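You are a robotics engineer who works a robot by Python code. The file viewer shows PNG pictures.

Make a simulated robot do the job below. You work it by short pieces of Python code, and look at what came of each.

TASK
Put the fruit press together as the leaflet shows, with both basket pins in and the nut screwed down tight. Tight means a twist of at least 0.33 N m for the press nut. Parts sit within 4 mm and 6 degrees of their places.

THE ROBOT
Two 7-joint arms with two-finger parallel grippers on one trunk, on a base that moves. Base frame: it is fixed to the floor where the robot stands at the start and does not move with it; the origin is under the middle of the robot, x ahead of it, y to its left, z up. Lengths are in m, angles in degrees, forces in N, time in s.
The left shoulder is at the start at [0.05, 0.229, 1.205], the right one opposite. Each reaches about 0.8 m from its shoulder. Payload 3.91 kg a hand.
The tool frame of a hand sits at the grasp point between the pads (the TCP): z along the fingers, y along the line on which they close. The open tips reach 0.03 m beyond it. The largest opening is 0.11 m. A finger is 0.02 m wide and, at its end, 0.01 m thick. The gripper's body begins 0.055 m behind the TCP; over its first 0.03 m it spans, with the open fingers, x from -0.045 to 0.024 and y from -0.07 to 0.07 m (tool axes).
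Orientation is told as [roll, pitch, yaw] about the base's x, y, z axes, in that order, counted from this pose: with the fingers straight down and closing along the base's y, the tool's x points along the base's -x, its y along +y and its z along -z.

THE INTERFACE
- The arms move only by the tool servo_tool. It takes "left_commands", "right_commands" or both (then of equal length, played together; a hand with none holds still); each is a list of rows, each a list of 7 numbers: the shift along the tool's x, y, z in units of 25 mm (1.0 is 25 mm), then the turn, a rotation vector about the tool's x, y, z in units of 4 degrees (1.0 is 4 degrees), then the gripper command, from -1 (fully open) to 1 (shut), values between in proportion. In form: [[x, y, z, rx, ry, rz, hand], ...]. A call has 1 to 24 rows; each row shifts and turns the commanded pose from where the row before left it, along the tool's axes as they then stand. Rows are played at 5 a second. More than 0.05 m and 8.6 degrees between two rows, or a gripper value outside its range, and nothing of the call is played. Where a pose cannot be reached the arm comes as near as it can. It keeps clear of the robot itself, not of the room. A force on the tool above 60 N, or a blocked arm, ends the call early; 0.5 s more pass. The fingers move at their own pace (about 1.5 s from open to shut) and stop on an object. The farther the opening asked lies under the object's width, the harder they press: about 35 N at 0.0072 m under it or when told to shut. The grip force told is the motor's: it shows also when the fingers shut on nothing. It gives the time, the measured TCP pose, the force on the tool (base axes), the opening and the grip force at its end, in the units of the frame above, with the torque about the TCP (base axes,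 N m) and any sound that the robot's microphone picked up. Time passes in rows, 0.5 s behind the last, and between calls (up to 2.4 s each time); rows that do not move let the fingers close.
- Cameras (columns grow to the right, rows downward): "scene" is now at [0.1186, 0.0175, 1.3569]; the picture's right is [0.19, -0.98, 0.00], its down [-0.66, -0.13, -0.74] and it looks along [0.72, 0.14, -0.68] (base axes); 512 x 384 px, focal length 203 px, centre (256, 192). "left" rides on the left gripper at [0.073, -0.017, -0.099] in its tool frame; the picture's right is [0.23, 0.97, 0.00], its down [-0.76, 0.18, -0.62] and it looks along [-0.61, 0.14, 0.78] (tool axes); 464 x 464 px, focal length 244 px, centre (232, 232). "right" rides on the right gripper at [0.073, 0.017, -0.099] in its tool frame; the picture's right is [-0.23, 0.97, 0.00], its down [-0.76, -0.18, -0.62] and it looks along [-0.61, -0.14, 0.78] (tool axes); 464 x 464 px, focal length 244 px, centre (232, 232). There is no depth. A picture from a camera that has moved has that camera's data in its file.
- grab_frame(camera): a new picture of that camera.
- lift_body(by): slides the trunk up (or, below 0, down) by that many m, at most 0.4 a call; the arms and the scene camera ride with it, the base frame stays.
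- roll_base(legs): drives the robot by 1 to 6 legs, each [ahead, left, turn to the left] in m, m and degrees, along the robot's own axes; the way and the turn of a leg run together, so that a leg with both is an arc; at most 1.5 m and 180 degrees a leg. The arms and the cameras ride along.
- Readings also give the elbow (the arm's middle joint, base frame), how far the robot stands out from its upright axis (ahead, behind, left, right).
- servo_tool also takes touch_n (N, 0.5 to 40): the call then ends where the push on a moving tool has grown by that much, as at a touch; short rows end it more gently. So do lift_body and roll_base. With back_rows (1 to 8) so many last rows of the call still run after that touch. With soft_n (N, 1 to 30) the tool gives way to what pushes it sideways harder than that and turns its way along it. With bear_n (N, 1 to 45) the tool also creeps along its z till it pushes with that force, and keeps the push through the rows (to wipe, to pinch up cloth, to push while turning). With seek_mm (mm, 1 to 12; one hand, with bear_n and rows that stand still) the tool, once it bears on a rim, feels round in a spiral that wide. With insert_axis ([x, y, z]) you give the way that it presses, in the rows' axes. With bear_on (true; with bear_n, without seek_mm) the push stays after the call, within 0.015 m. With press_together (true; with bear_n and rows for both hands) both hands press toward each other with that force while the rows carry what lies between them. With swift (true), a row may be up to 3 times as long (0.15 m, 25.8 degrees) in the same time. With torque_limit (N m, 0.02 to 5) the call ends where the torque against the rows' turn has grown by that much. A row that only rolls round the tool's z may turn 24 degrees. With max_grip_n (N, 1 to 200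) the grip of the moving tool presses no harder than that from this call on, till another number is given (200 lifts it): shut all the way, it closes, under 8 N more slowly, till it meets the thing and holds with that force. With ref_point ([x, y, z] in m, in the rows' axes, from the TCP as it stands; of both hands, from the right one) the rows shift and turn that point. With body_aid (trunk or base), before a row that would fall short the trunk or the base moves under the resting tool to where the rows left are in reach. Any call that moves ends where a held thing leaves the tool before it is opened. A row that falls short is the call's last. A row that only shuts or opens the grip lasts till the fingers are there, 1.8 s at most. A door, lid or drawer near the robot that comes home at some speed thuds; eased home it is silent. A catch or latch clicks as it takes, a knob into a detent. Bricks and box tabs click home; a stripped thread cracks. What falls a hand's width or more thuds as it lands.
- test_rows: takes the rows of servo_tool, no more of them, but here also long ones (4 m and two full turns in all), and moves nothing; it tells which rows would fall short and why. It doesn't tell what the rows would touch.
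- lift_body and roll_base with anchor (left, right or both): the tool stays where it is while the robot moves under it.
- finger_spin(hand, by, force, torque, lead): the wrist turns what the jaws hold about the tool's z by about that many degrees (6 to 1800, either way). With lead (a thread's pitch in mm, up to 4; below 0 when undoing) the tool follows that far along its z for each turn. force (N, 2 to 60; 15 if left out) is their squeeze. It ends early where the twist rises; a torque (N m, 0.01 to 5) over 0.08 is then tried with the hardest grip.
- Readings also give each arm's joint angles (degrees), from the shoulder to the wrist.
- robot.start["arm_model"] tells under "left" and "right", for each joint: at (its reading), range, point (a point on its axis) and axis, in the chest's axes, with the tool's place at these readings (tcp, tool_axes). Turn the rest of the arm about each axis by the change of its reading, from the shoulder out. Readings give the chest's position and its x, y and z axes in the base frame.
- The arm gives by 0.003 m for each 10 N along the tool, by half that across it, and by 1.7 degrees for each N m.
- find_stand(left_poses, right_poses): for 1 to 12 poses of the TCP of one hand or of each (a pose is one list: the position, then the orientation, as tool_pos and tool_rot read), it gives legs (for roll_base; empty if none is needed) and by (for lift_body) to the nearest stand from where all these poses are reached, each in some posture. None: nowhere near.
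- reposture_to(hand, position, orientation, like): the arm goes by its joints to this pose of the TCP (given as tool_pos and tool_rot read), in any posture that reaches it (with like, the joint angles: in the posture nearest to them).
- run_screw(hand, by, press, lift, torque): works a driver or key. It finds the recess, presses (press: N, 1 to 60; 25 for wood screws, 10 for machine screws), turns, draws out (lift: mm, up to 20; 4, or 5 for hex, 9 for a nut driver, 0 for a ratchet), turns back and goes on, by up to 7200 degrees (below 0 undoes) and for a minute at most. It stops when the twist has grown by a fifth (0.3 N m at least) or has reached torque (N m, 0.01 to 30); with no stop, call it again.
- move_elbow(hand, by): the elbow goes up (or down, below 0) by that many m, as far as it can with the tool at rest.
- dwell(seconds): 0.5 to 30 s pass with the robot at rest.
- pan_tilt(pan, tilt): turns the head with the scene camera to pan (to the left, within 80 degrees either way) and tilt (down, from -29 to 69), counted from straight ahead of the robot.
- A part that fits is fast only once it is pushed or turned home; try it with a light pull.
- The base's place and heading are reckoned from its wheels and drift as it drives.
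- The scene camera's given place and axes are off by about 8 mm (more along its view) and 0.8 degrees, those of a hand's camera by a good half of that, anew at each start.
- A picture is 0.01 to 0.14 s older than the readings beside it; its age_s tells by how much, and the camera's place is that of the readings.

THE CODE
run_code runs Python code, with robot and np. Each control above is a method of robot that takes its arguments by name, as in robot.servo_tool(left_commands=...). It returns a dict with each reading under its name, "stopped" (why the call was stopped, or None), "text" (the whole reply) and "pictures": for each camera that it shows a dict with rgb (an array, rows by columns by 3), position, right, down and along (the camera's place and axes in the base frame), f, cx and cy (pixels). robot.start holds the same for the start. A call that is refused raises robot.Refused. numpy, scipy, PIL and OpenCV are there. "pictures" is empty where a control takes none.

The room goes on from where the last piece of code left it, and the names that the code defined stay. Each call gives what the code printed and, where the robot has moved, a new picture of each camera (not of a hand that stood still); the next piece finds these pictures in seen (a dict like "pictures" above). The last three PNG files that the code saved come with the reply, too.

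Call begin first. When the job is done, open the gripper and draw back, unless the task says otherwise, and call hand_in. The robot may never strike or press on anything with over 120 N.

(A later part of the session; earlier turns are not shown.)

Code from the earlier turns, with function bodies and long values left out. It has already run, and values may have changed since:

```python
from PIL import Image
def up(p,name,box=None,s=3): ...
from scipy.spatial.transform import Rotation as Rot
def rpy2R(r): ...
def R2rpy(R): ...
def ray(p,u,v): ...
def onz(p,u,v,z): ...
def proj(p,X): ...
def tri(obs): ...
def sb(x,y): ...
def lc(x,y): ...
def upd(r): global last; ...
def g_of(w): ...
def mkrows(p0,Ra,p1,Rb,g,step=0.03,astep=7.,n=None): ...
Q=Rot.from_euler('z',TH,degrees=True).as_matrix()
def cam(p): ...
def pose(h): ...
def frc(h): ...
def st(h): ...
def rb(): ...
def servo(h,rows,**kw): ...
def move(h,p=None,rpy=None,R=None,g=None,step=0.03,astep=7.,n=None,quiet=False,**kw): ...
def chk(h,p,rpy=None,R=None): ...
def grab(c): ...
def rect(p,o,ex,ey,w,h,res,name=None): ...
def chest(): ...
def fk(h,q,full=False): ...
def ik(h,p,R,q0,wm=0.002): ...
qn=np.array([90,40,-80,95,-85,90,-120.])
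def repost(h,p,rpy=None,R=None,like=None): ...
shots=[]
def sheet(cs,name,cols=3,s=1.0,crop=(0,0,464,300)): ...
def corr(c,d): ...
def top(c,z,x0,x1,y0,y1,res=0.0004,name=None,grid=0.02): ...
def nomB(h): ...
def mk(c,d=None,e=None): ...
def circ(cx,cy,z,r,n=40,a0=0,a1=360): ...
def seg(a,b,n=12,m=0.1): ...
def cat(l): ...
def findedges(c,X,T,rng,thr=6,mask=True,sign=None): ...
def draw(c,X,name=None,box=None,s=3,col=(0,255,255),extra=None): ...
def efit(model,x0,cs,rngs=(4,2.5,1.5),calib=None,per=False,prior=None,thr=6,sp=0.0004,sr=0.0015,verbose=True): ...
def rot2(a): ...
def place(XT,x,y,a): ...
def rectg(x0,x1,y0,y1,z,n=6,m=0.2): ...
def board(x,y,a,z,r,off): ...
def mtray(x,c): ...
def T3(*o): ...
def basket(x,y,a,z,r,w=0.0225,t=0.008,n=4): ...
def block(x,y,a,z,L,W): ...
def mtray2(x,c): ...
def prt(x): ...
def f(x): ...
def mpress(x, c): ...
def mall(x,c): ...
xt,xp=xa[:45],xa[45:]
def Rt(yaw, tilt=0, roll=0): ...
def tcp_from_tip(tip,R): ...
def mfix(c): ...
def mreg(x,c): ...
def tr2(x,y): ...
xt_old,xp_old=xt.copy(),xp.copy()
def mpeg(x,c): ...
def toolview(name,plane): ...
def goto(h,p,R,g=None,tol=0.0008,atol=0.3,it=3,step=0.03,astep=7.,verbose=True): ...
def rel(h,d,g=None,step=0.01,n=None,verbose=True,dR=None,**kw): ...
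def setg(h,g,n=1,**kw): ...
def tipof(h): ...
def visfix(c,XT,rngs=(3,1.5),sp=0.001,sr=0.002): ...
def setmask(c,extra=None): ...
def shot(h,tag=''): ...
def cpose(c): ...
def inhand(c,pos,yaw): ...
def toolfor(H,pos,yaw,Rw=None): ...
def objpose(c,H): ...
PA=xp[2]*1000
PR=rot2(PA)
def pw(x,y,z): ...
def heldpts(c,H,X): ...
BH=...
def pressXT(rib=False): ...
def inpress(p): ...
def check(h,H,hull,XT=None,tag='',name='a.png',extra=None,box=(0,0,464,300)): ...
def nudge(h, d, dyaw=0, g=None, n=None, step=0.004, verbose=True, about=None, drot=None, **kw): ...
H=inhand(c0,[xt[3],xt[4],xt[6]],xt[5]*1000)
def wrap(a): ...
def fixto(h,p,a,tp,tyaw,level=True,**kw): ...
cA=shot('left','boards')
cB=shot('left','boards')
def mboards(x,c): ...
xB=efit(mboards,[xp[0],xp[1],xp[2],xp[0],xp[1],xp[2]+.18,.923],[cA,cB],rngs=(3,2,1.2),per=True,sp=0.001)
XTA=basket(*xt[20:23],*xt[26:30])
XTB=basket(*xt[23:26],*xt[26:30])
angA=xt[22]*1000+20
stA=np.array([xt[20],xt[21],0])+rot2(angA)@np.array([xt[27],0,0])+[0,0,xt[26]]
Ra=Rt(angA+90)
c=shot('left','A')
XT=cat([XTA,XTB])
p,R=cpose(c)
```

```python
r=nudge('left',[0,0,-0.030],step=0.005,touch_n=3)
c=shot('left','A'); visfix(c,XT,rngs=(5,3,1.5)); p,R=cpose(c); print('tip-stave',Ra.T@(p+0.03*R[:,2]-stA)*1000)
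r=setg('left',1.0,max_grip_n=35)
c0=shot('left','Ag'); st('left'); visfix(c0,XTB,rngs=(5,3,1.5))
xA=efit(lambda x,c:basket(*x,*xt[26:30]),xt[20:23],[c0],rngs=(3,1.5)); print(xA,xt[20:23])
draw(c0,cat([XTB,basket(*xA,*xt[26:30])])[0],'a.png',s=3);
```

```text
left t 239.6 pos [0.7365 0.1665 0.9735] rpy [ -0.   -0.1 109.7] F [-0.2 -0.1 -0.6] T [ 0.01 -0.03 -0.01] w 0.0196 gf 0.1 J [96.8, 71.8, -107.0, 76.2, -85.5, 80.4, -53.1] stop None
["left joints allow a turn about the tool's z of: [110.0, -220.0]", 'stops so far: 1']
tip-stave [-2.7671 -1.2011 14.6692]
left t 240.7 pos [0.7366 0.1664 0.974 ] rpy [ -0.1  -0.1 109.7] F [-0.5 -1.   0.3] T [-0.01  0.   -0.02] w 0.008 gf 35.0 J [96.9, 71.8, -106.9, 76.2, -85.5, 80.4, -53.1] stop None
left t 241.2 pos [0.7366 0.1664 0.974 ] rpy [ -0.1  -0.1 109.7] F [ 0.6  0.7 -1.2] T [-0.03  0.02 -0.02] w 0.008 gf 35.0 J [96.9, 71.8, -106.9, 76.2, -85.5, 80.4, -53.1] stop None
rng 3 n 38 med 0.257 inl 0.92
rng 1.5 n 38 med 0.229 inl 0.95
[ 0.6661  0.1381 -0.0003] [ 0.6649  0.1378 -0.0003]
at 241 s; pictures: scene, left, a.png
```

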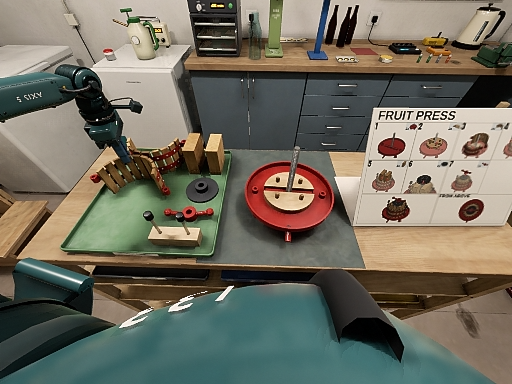

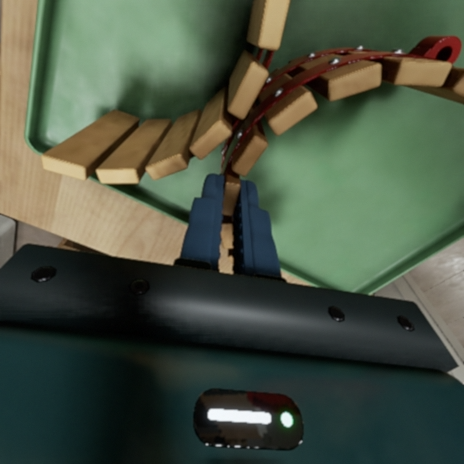

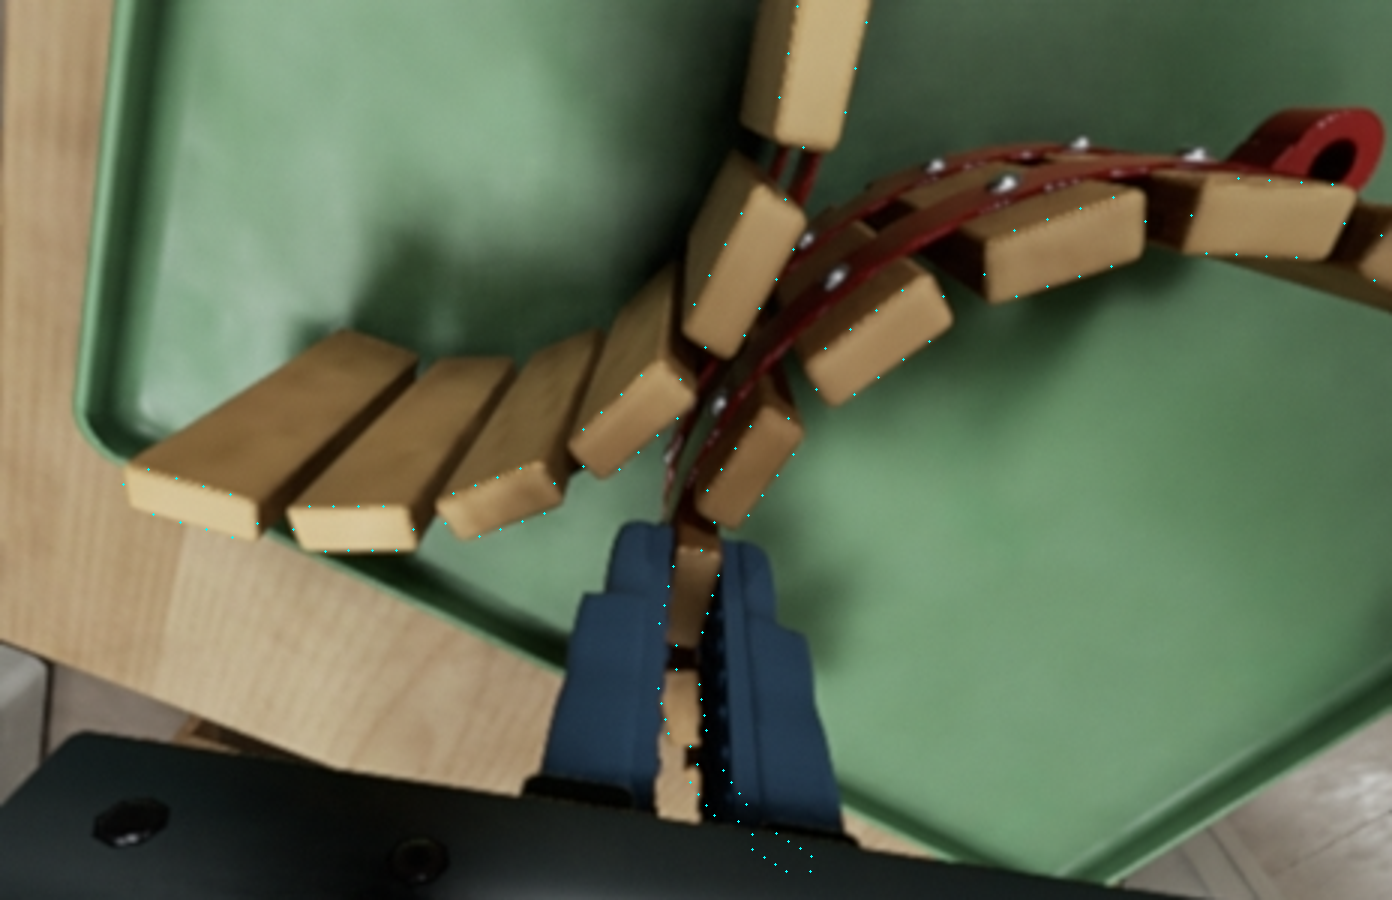

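```python
H=inhand(c0,[xA[0],xA[1],xt[26]],xA[2]*1000)
r=nudge('left',[-0.004,0,0.02],step=0.005)
c=shot('left','Ag'); st('left')
BK=basket(0,0,0,0,*xt[27:30])
def refit(c,H,XT,rngs=(3,1.5),pr=(0.002,0.002,0.002,0.03,0.03,0.03)):
    def Hx(x): return H[0]+H[1]@x[:3],H[1]@Rot.from_rotvec(x[3:]*10).as_matrix()
    def m(x,c_):
        h=Hx(x); p,R=cpose(c_); return p+(h[0]+XT[0]@h[1].T)@R.T,XT[1]@h[1].T@R.T
    x=efit(m,np.zeros(6),[c],rngs=rngs,prior=np.array(pr)*[1,1,1,.1,.1,.1]); print('in-hand shift',np.round(x[:3]*1000,2),np.round(np.degrees(x[3:]*10),2)); return Hx(x)
H1=refit(c,H,BK)
draw(c,heldpts(c,H,BK[0]),'a.png',s=3)
def mlug(x,c):
    l=[]
    for b in(xt_old[20:23],xt_old[23:26]):
        l.append(place(cat([circ(x[0],x[1],x[2],x[4],12),circ(x[0],x[1],x[2],x[5],14),circ(x[0],-x[1],x[3],x[4],12),circ(x[0],-x[1],x[3],x[5],14)]),b[0],b[1],b[2]*1000))
    return cat(l)
xl=efit(mlug,[0,.094,.9425,.900,.004,.0085],shots[:11],rngs=(2,1.2)); print(xl)
Image.fromarray(np.hstack([draw(shots[3],mlug(xl,None)[0],s=12,box=(115,112,160,157)),draw(shots[3],mlug(xl,None)[0],s=12,box=(262,160,307,205)),draw(shots[4],mlug(xl,None)[0],s=12,box=(352,82,397,127))])).save('b.png')
```

```text
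left t 242.6 pos [0.7332 0.1661 0.9962] rpy [  0.2   0.1 109.6] F [ 0.1 -0.4 -2.4] T [ 0.08 -0.1   0.  ] w 0.008 gf 34.9 J [98.9, 72.8, -105.7, 77.3, -85.6, 83.8, -53.0] stop None
["left joints allow a turn about the tool's z of: [120.0, -220.0]", 'stops so far: 1']
left t 243.1 pos [0.7331 0.1662 0.9965] rpy [  0.2   0.1 109.6] F [-0.1 -0.1 -2.2] T [ 0.06 -0.03 -0.01] w 0.008 gf 35.1 J [99.0, 72.8, -105.7, 77.3, -85.6, 83.8, -53.0] stop None
rng 3 n 40 med 0.227 inl 0.82
rng 1.5 n 40 med 0.242 inl 0.88
in-hand shift [ 0.07 -0.11 -0.73] [-0.86  0.01  0.21]
rng 2 n 489 med 0.282 inl 0.91
rng 1.2 n 444 med 0.237 inl 0.99
[0.     0.0937 0.9437 0.8993 0.0038 0.0088]
at 243 s; pictures: scene, left, a.png, b.png
```

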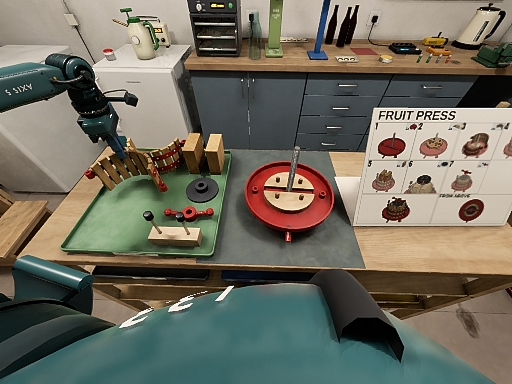

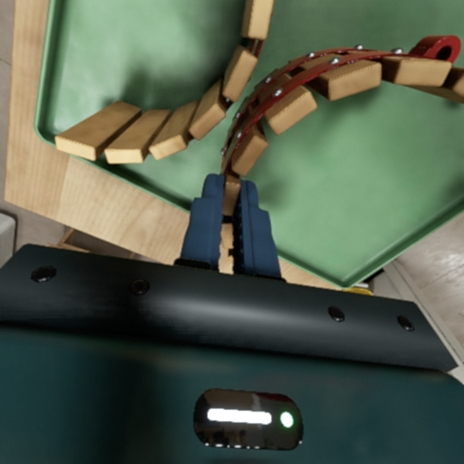

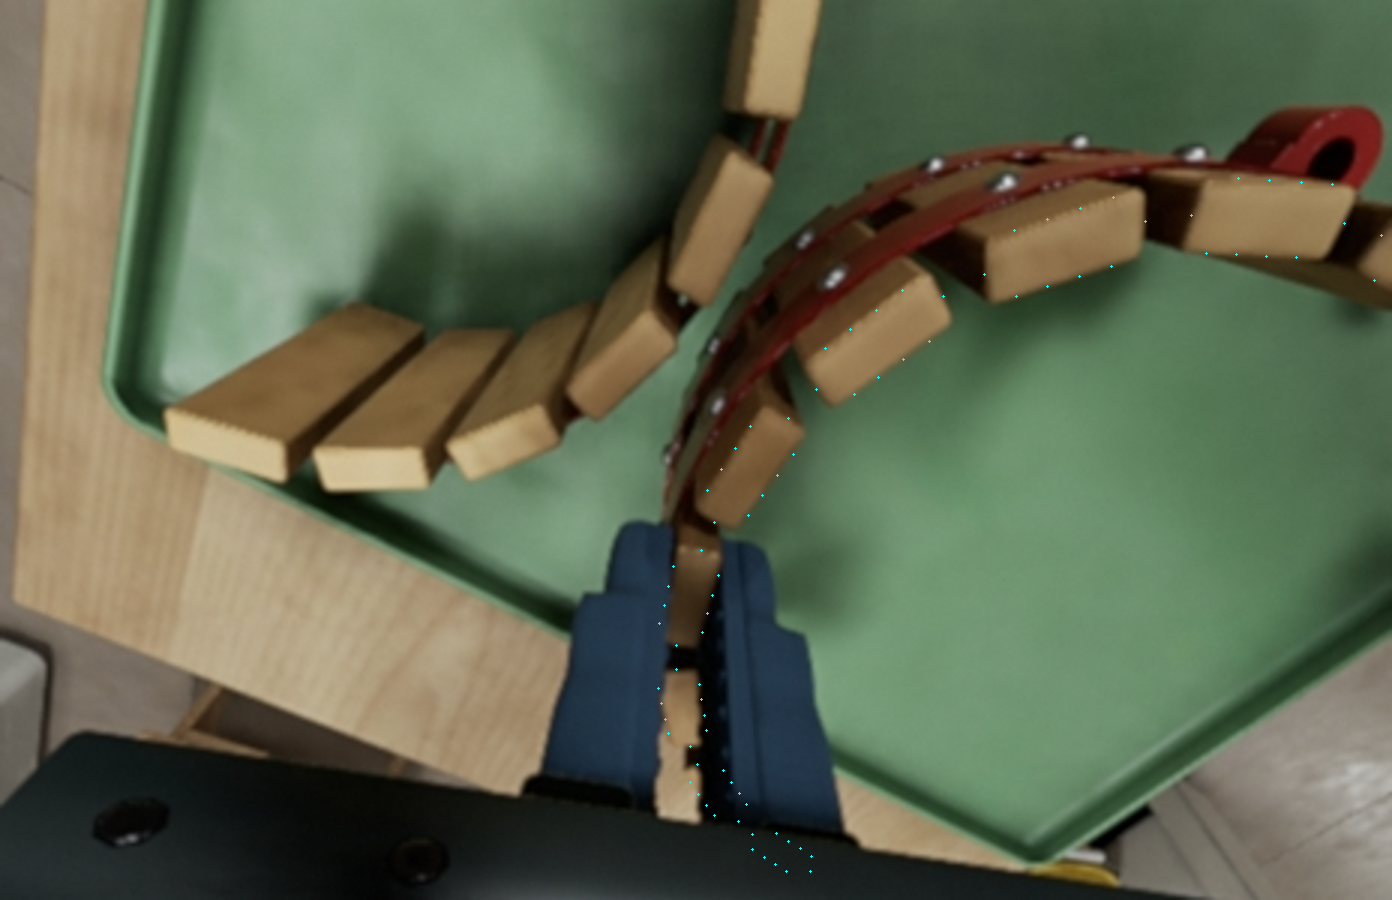

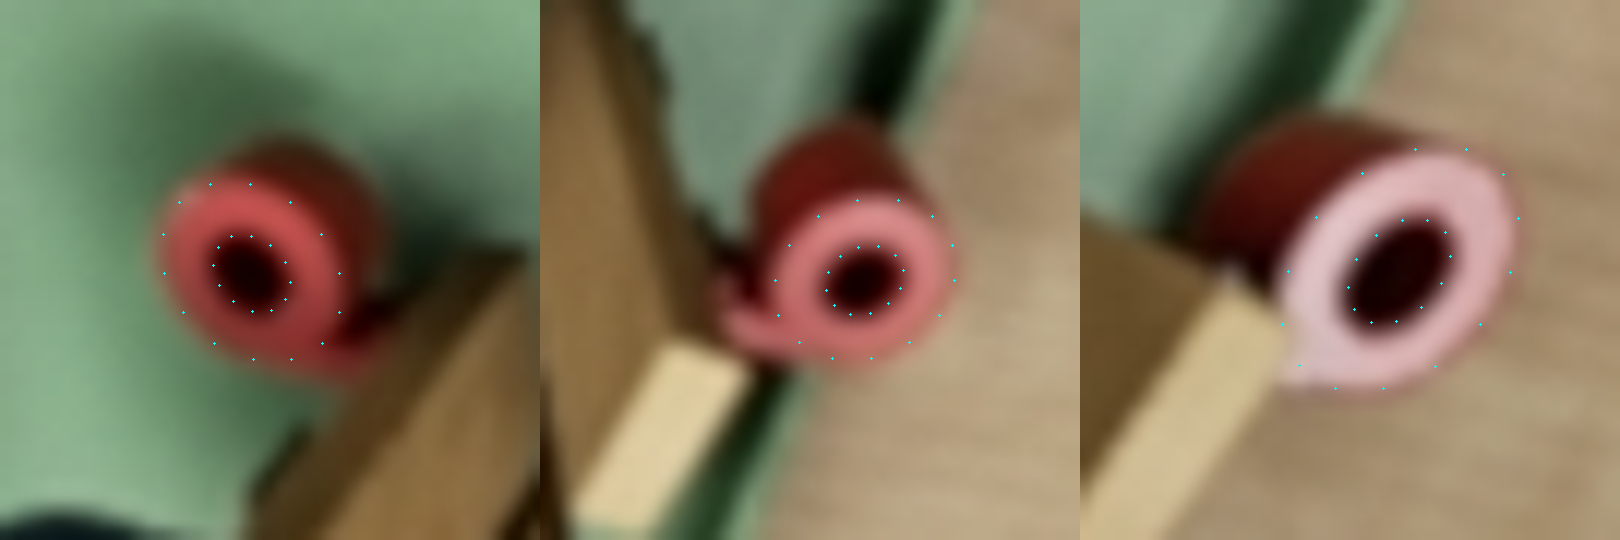

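```python
LUG=cat([circ(0,.0937,xl[2]-xt[26],.0038,12),circ(0,.0937,xl[2]-xt[26],.0088,14),circ(0,-.0937,xl[3]-xt[26],.0038,12),circ(0,-.0937,xl[3]-xt[26],.0088,14)])
BKL=cat([BK,LUG])
ZB=0.9072+0.0927
r=goto('left',*toolfor(H,[.655,.137,1.095],0),it=0,step=0.015)
r=goto('left',*toolfor(H,pw(0.035,0.16,1.095),PA),it=0,step=0.02)
r=goto('left',*toolfor(H,pw(0.035,0.0,1.06),PA),it=0,step=0.015)
st('right')
q,e,ea=ik('right',np.array([.50,-.38,1.08]),Rt(0),qn); print(q,e,ea)
chk('right',Q.T@Q@np.array([.50,-.38,1.08]),R=Rt(0));
```

```text
left t 245.2 pos [0.728  0.1658 1.1097] rpy [  0.1  -0.1 110.1] F [ 0.1 -0.2 -2.6] T [ 0.04 -0.05  0.03] w 0.008 gf 35.5 J [111.5, 72.2, -101.4, 76.8, -85.7, 100.4, -52.0] stop None
  err mm [ 2.5  0.1 -0.8] []
left t 248.7 pos [ 0.7696 -0.1299  1.1109] rpy [ -0.5  -0.3 106.5] F [ 0.6 -0.6 -2.4] T [ 0.04 -0.05  0.01] w 0.008 gf 34.7 J [105.5, 35.6, -98.3, 71.2, -78.9, 94.8, -24.9] stop None
  err mm [-2.  -0.3  0.4] []
left t 251.4 pos [ 0.7607 -0.2883  1.0735] rpy [  0.   -0.2 106.4] F [-0.1  0.  -2.3] T [ 0.05 -0.06  0.02] w 0.008 gf 35.2 J [99.6, 10.8, -98.0, 53.4, -78.8, 90.8, -18.1] stop None
  err mm [-1.3  0.9 -2. ] []
right t 251.4 pos [ 0.3585 -0.6578  1.1982] rpy [  0.2  -0.1 -12.8] F [-0.1 -0.5  0.3] T [-0.03  0.    0.  ] w 0.1099 gf 0.1 J [168.9, 83.6, -133.5, 122.4, -63.7, 115.1, -139.0] stop None
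[ 111.0948   29.2525 -100.0786  116.8884  -73.3325   82.3413 -108.5934] 2.9903768993142153e-06 0.004245397900081372
every row is in reach
at 251 s; pictures: scene, left
```

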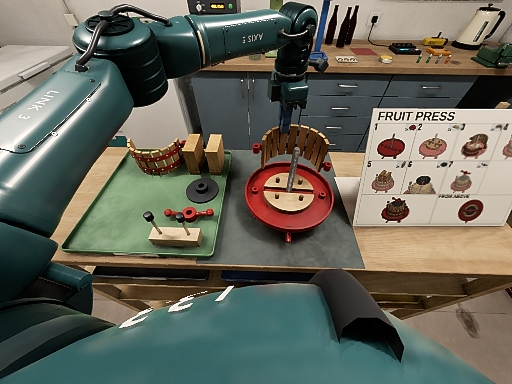

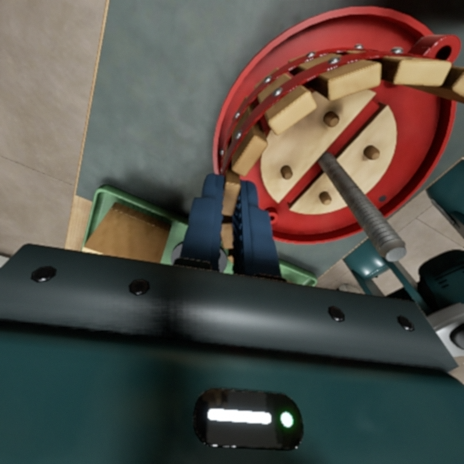

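```python
r=goto('right',[.48,-.50,1.14],Rt(0,5),it=0)
r=goto('right',[.55,-.35,1.08],Rt(5,12),it=0)
r=goto('left',*toolfor(H,pw(0.008,0.0,ZB+0.022),PA),it=1,step=0.01)
def hull_basket():
    out=[]
    for k in range(9):
        out.append(np.array([[x,y,z] for x in(.072,.082) for y in(-.014,.014) for z in(0,-.093)])@rot2(-80+20*k).T)
    out.append(np.vstack([circ(0,.0937,z,.009,8)[0] for z in(-.0157,-.034)])); out.append(np.vstack([circ(0,-.0937,z,.009,8)[0] for z in(-.060,-.078)]))
    return out
HB=hull_basket()
XTboards=cat([board(*xB[0:3],xB[6],xt[7],xt[8]),board(*xB[3:6],xB[6],xt[7],xt[8])])
XTpb=cat([pressXT(),XTboards])
c,p,a=check('left',H,HB,XTpb,extra=[BKL[0]])
cR=shot('right'); visfix(cR,XTpb,rngs=(4,2,1.2)); draw(cR,np.vstack([XTpb[0],heldpts(c,H,BKL[0])]),'b.png',s=4,box=(90,40,400,290)); print(cR['e'])
```

```text
right t 253.2 pos [ 0.4812 -0.5016  1.1421] rpy [-0.1 -4.8  0. ] F [-1.9 -0.6 -0.2] T [ 0.05 -0.01  0.  ] w 0.1099 gf 0.0 J [135.4, 50.3, -116.6, 122.7, -65.2, 81.4, -128.7] stop None
  err mm [ 1.2 -1.6  2.1] []
right t 254.8 pos [ 0.5488 -0.3462  1.0781] rpy [ -0.2 -11.8   4.9] F [ 0.1 -0.2  0.1] T [0.01 0.04 0.  ] w 0.1099 gf 0.1 J [124.0, 19.1, -114.5, 113.0, -75.2, 63.6, -111.8] stop None
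  err mm [-1.2  3.8 -1.9] []
left t 257.0 pos [ 0.7366 -0.287   1.0378] rpy [  0.   -0.1 106.4] F [ 0.1 -0.4 -2. ] T [ 0.06 -0.08  0.01] w 0.008 gf 34.6 J [97.3, 14.6, -99.1, 63.9, -80.4, 86.7, -11.7] stop None
  err mm [1.6 0.5 0.4] []
e [-0.5 -0.1  0.2] [-0.05 -0.02 -0.03] obj in press [   9.     0.7 1022.5] ang [-0.08  0.08 -0.16]
[-0.     -0.0002 -0.0005  0.     -0.0003 -0.0007]
at 258 s; pictures: scene, right, left, a.png, b.png
```

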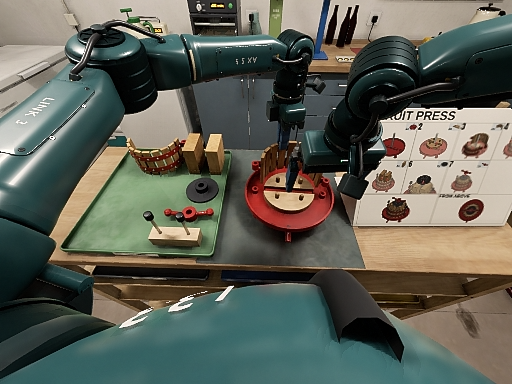

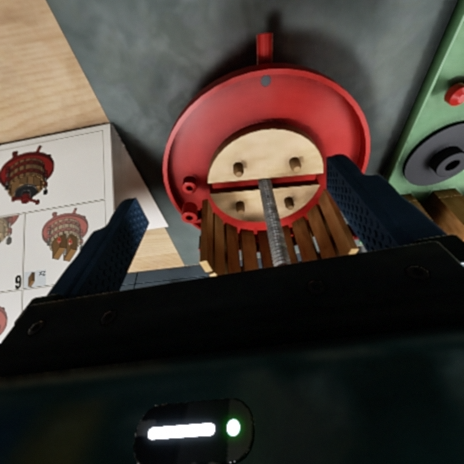

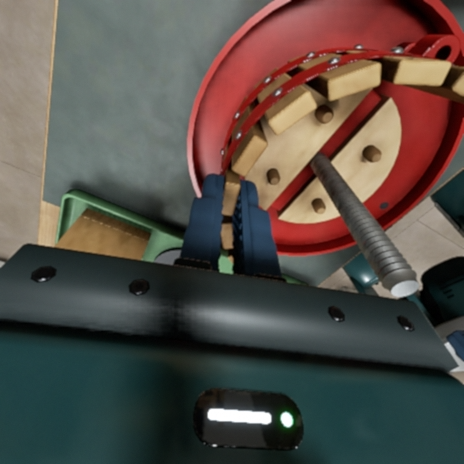

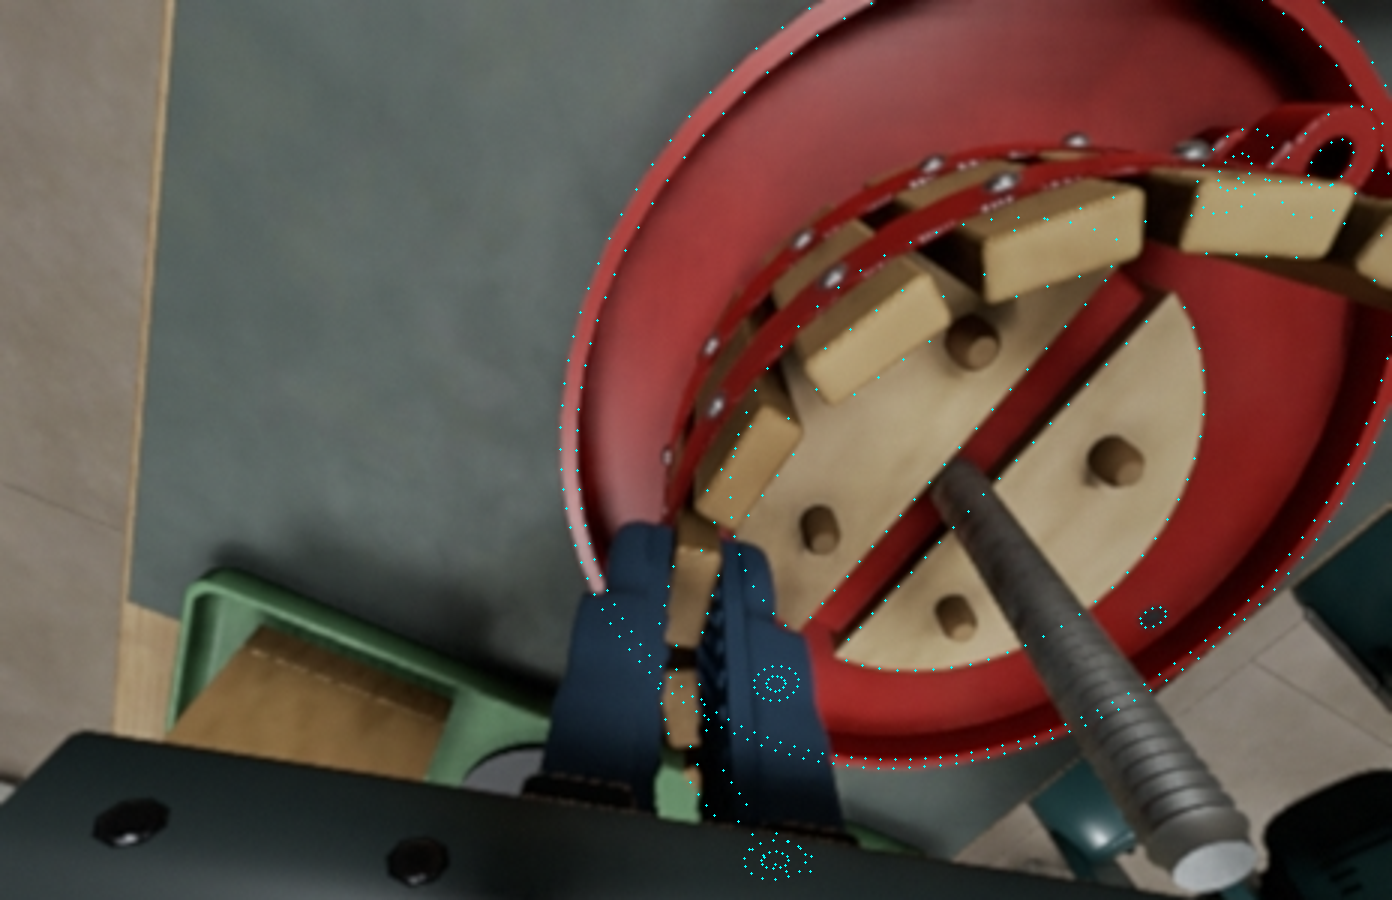

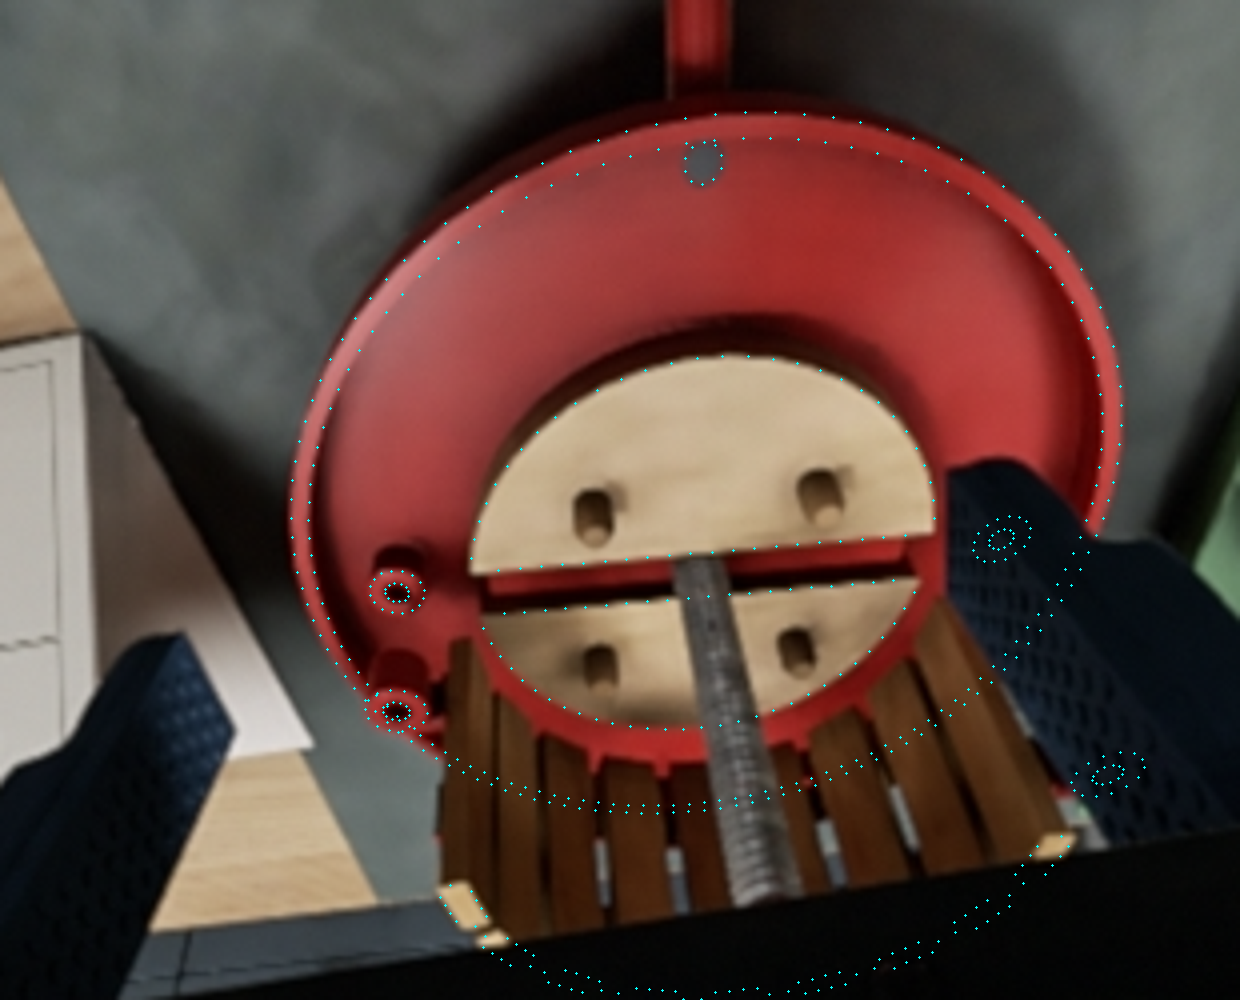

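```python
r=goto('right',[.56,-.315,1.08],Rt(5,17),it=0)
r=fixto('left',p,a,pw(0.004,0,ZB+0.004),PA,verbose=False,touch_n=3); st('left')
c,p,a=check('left',H,HB,XTpb,extra=[BKL[0]])
def rview(c,H,XT,name='b.png',XF=None,box=(90,60,400,290),hulls=None):
    cR=shot('right'); 
    if hulls: setmask(cR,[heldpts(c,H,q) for q in hulls])
    XF=XTpb if XF is None else XF
    visfix(cR,XF,rngs=(4,2,1.2)); setmask(cR)
    draw(cR,np.vstack([XF[0],heldpts(c,H,XT[0])]),name,s=4,box=box); return cR
cR=rview(c,H,BKL,hulls=HB)
```

```text
right t 258.9 pos [ 0.5594 -0.3163  1.0794] rpy [ -0.  -17.4   4.8] F [ 0.2 -0.1 -0.5] T [ 0.03  0.01 -0.01] w 0.1099 gf 0.0 J [124.4, 14.0, -113.7, 112.4, -80.6, 60.7, -104.7] stop None
  err mm [-0.6 -1.3 -0.6] []
left t 260.3 pos [ 0.731  -0.2895  1.0193] rpy [  0.   -0.1 106.5] F [ 0.2 -0.1 -2.5] T [ 0.09 -0.06 -0.01] w 0.008 gf 34.5 J [95.8, 14.9, -99.8, 65.4, -81.4, 84.9, -10.4] stop None
e [0.4 0.6 0.3] [-0.03 -0.   -0.03] obj in press [   4.3   -1.1 1004.3] ang [-0.06  0.11 -0.15]
at 261 s; pictures: scene, right, left, a.png, b.png
```

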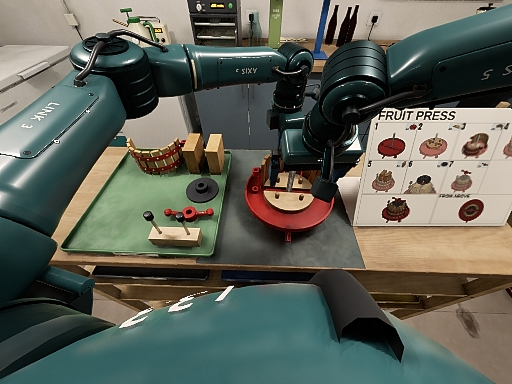

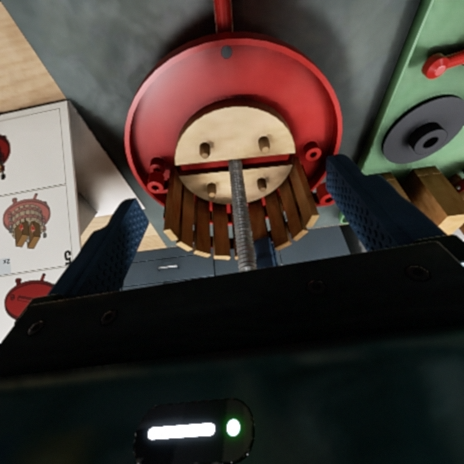

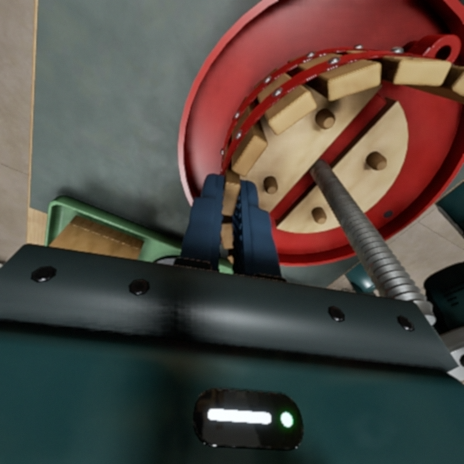

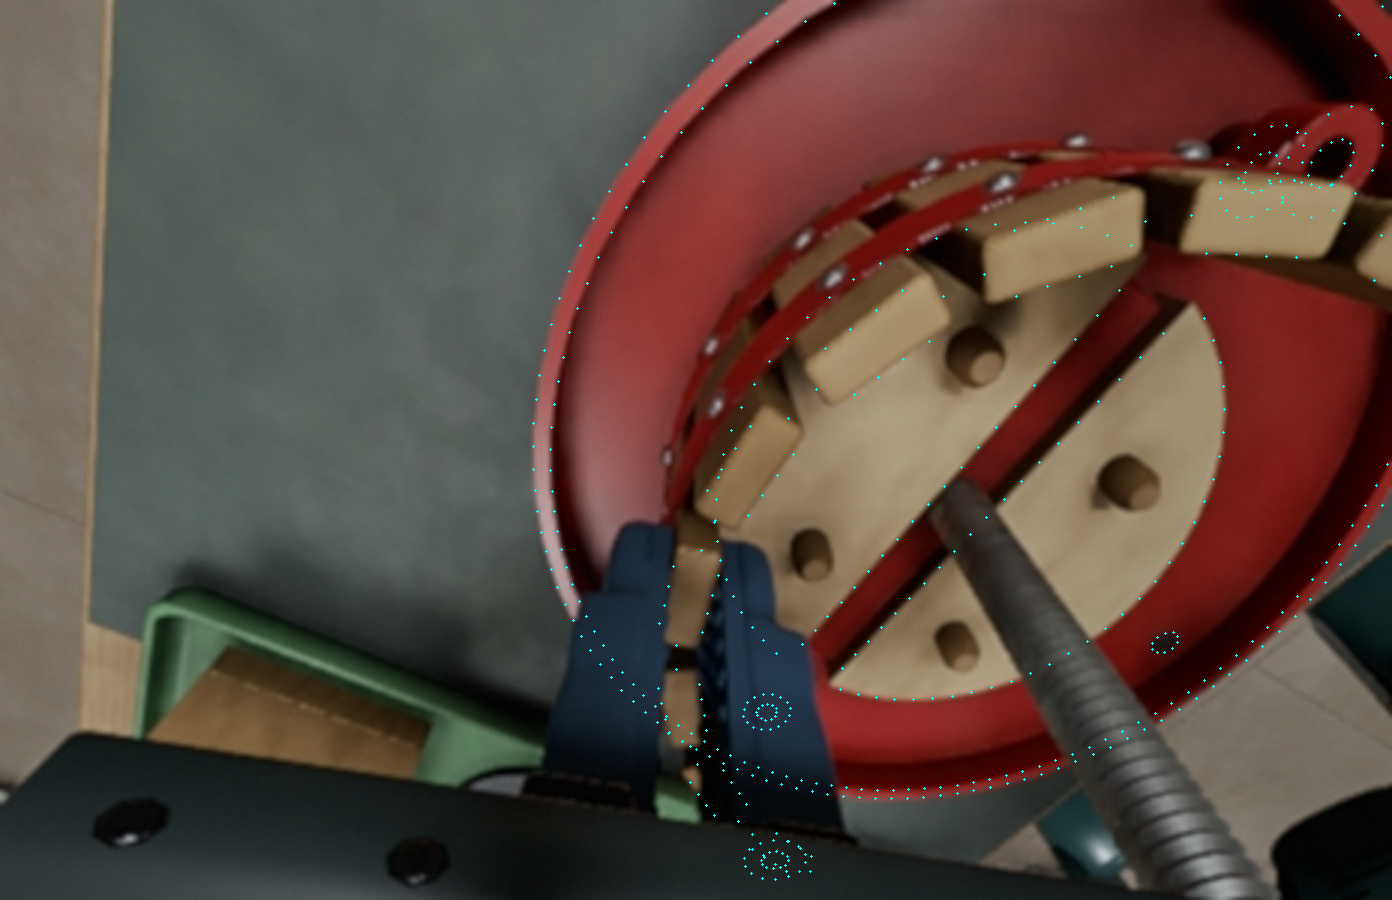

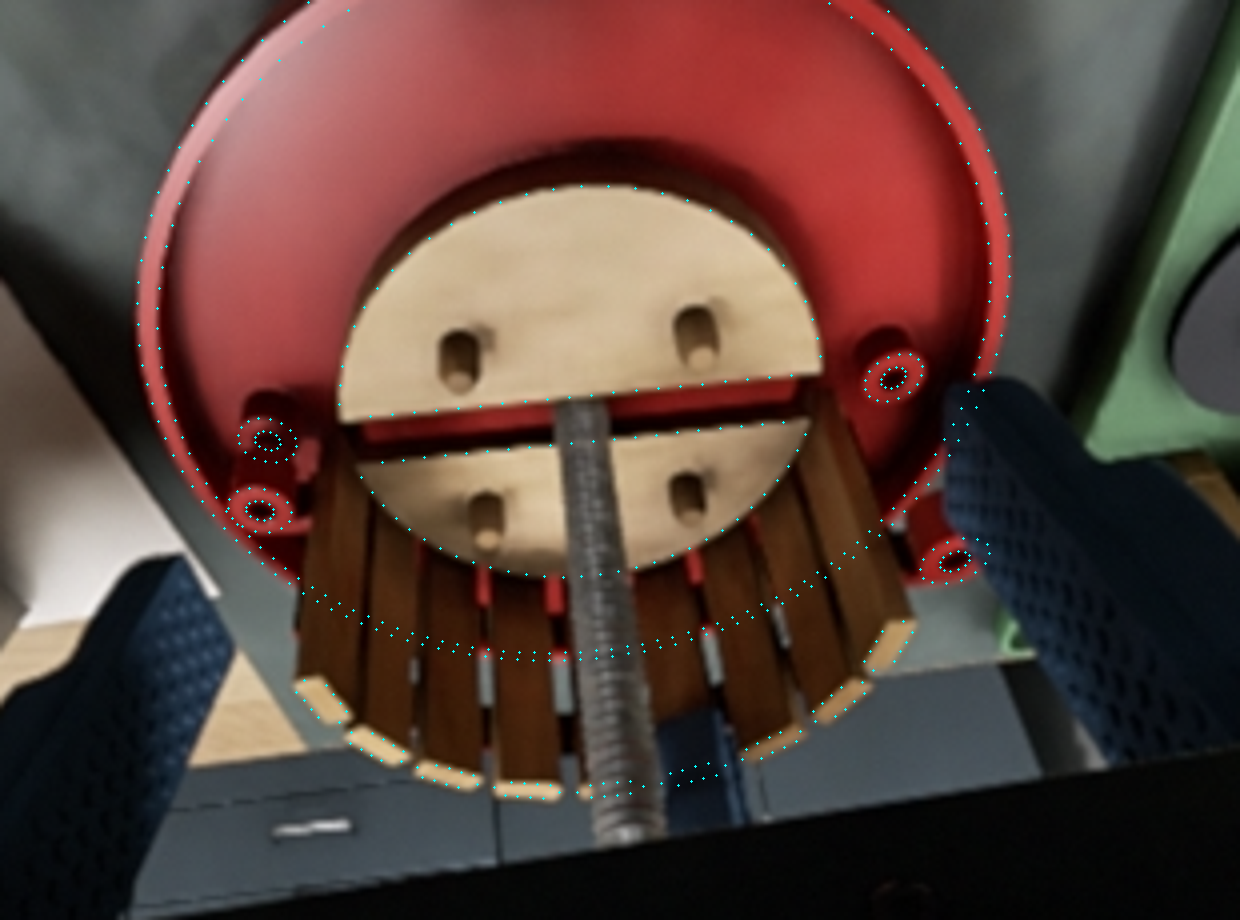

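```python
def servo_to(h,H,hull,XT,tp,tyaw,extra,tol=0.0005,atol=0.2,n=5,ztol=0.0008,level=True,start=None):
    c,p,a=start or check(h,H,hull,XT,extra=extra)
    for k in range(n):
        d=np.array(tp)-p
        if np.linalg.norm(d[:2])<tol and abs(d[2])<ztol and abs(wrap(a[2]-tyaw))<atol: break
        lv=level and max(abs(a[0]),abs(a[1]))>0.3
        r=fixto(h,p,a,tp,tyaw,level=lv,verbose=False)
        c,p,a=check(h,H,hull,XT,extra=extra); print('   F',np.round(frc(h),1),r['stopped'])
    return c,p,a
c,p,a=servo_to('left',H,HB,XTpb,pw(0,0,ZB+0.0015),PA,[BKL[0]],start=(c,p,a))
```

```text
e [-0.1  0.2 -0. ] [-0.03  0.01 -0.05] obj in press [  -0.8    0.2 1000.5] ang [-0.03  0.02  0.52]
   F [-0.5  0.3 -2.2] None
e [-0.   0.2 -0.3] [-0.04 -0.06 -0.03] obj in press [   0.5    0.2 1001.8] ang [-0.31 -0.14 -0.15]
   F [ 0.3 -0.3 -1.5] None
e [-0.4 -0.1  0.7] [-0.04  0.01 -0.01] obj in press [  -0.4    0.3 1001.6] ang [ 0.15  0.09 -0.14]
   F [-0.   0.2 -2.3] None
e [-0.4 -0.2  0.7] [-0.04  0.01 -0.01] obj in press [  -0.4    0.3 1001.6] ang [ 0.15  0.09 -0.14]
   F [ 0.1 -0.2 -2.7] None
e [-0.2 -0.1  1.1] [-0.06  0.05 -0.02] obj in press [  -0.1   -1.5 1000.8] ang [ 0.29 -0.02  0.35]
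   F [ 0.   0.5 -2.5] None
at 267 s; pictures: scene, left, a.png
```

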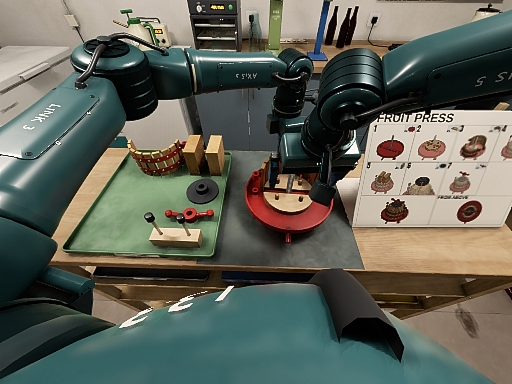

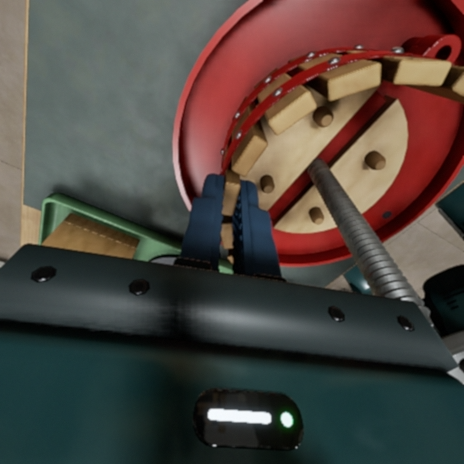

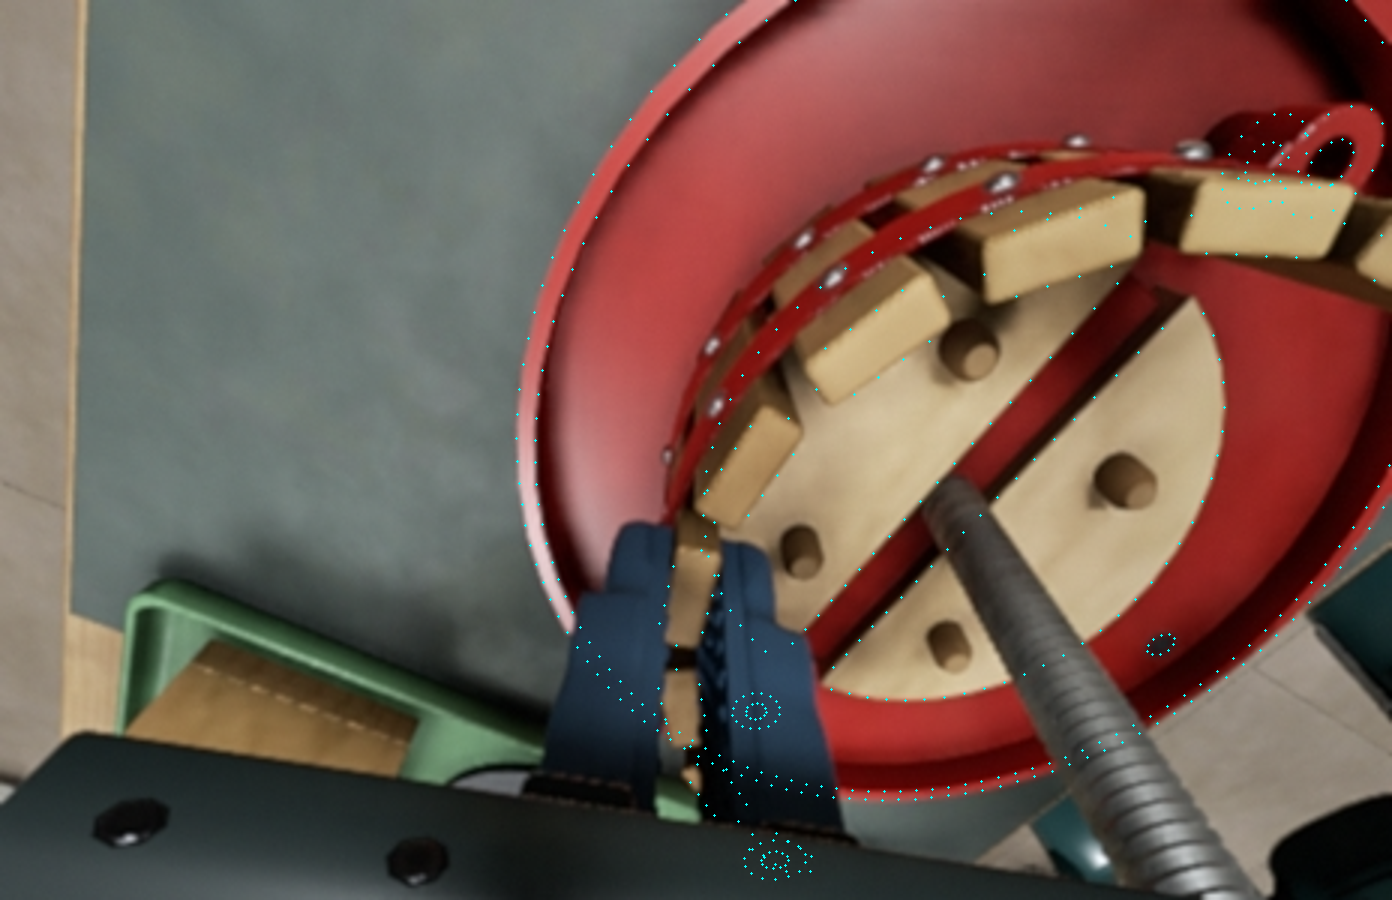

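```python
def lugerr(p,a):
    Ro=Rot.from_euler('xyz',a,degrees=True).as_matrix(); out=[]
    for y,z in((.0937,xl[2]-xt[26]),(-.0937,xl[3]-xt[26])):
        q=inpress(p+Ro@np.array([0,y,z])); out.append([q[0]*1000,(q[1]-np.sign(q[1])*.0937)*1000])
    return np.round(out,1)
def settle(h,H,hull,XT,tp,tyaw,extra,start,tol=0.7,n=6,gain=0.7):
    c,p,a=start
    for k in range(n):
        le=lugerr(p,a); print('   lugs',le.tolist(),'F',np.round(frc(h),1))
        if np.linalg.norm(le,axis=1).max()<tol: break
        d=(np.array(tp)-p)*gain
        r=nudge(h,d,dyaw=gain*wrap(tyaw-a[2]),about=p,verbose=False,n=1)
        c,p,a=check(h,H,hull,XT,extra=extra)
    return c,p,a
c,p,a=settle('left',H,HB,XTpb,pw(0,0,ZB+0.0008),PA,[BKL[0]],(c,p,a))
r=nudge('left',[0,0,-0.003],step=0.001,touch_n=2.5)
c,p,a=check('left',H,HB,XTpb,extra=[BKL[0]]); print(lugerr(p,a)); st('left')
cR=rview(c,H,BKL,hulls=HB)
```

```text
lugs [[-0.6, -1.4], [0.5, -1.2]] F [ 0.   0.5 -2.5]
e [-0.2 -0.   1.1] [-0.06  0.04 -0.02] obj in press [  -0.    -1.4 1000.8] ang [ 0.28 -0.03  0.35]
   lugs [[-0.6, -1.3], [0.6, -1.1]] F [ 0.2  0.9 -0.6]
e [-0.1  0.   0.2] [-0.05  0.02 -0.04] obj in press [  -0.1    0.3 1000.6] ang [ 0.18  0.01 -0.07]
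   lugs [[0.0, 0.3], [-0.2, 0.5]] F [ 0.7  1.  -1. ]
left t 269.6 pos [ 0.7294 -0.2866  1.0154] rpy [ -0.2  -0.2 106.4] F [-0.2 -0.8 -1.4] T [0.02 0.02 0.03] w 0.008 gf 35.0 J [95.2, 15.5, -100.4, 67.1, -82.0, 83.9, -9.4] stop stopped in row 3 (left hand): the force on the tool changed by as much as was asked; the commanded pose now lies on the row's line, as far along as the tool got
["left joints allow a turn about the tool's z of: [160.0, -180.0]", 'stops so far: 1', "stopped in row 3 (left hand): the force on the tool changed by as much as was asked; the commanded pose now lies on the row's line, as far along as the tool got"]
e [-2.3 -0.3  0.2] [-0.06  0.06 -0.03] obj in press [   0.1    0.5 1000.2] ang [ 0.07  0.01 -0.16]
[[ 0.3  0.5]
 [-0.2  0.5]]
left t 270.1 pos [ 0.7295 -0.2865  1.0155] rpy [ -0.2  -0.2 106.4] F [ 0.2 -0.1 -2.8] T [ 0.01 -0.03  0.01] w 0.008 gf 35.3 J [95.2, 15.5, -100.4, 67.0, -82.0, 83.9, -9.4] stop None
at 271 s; pictures: scene, a.png, b.png
```

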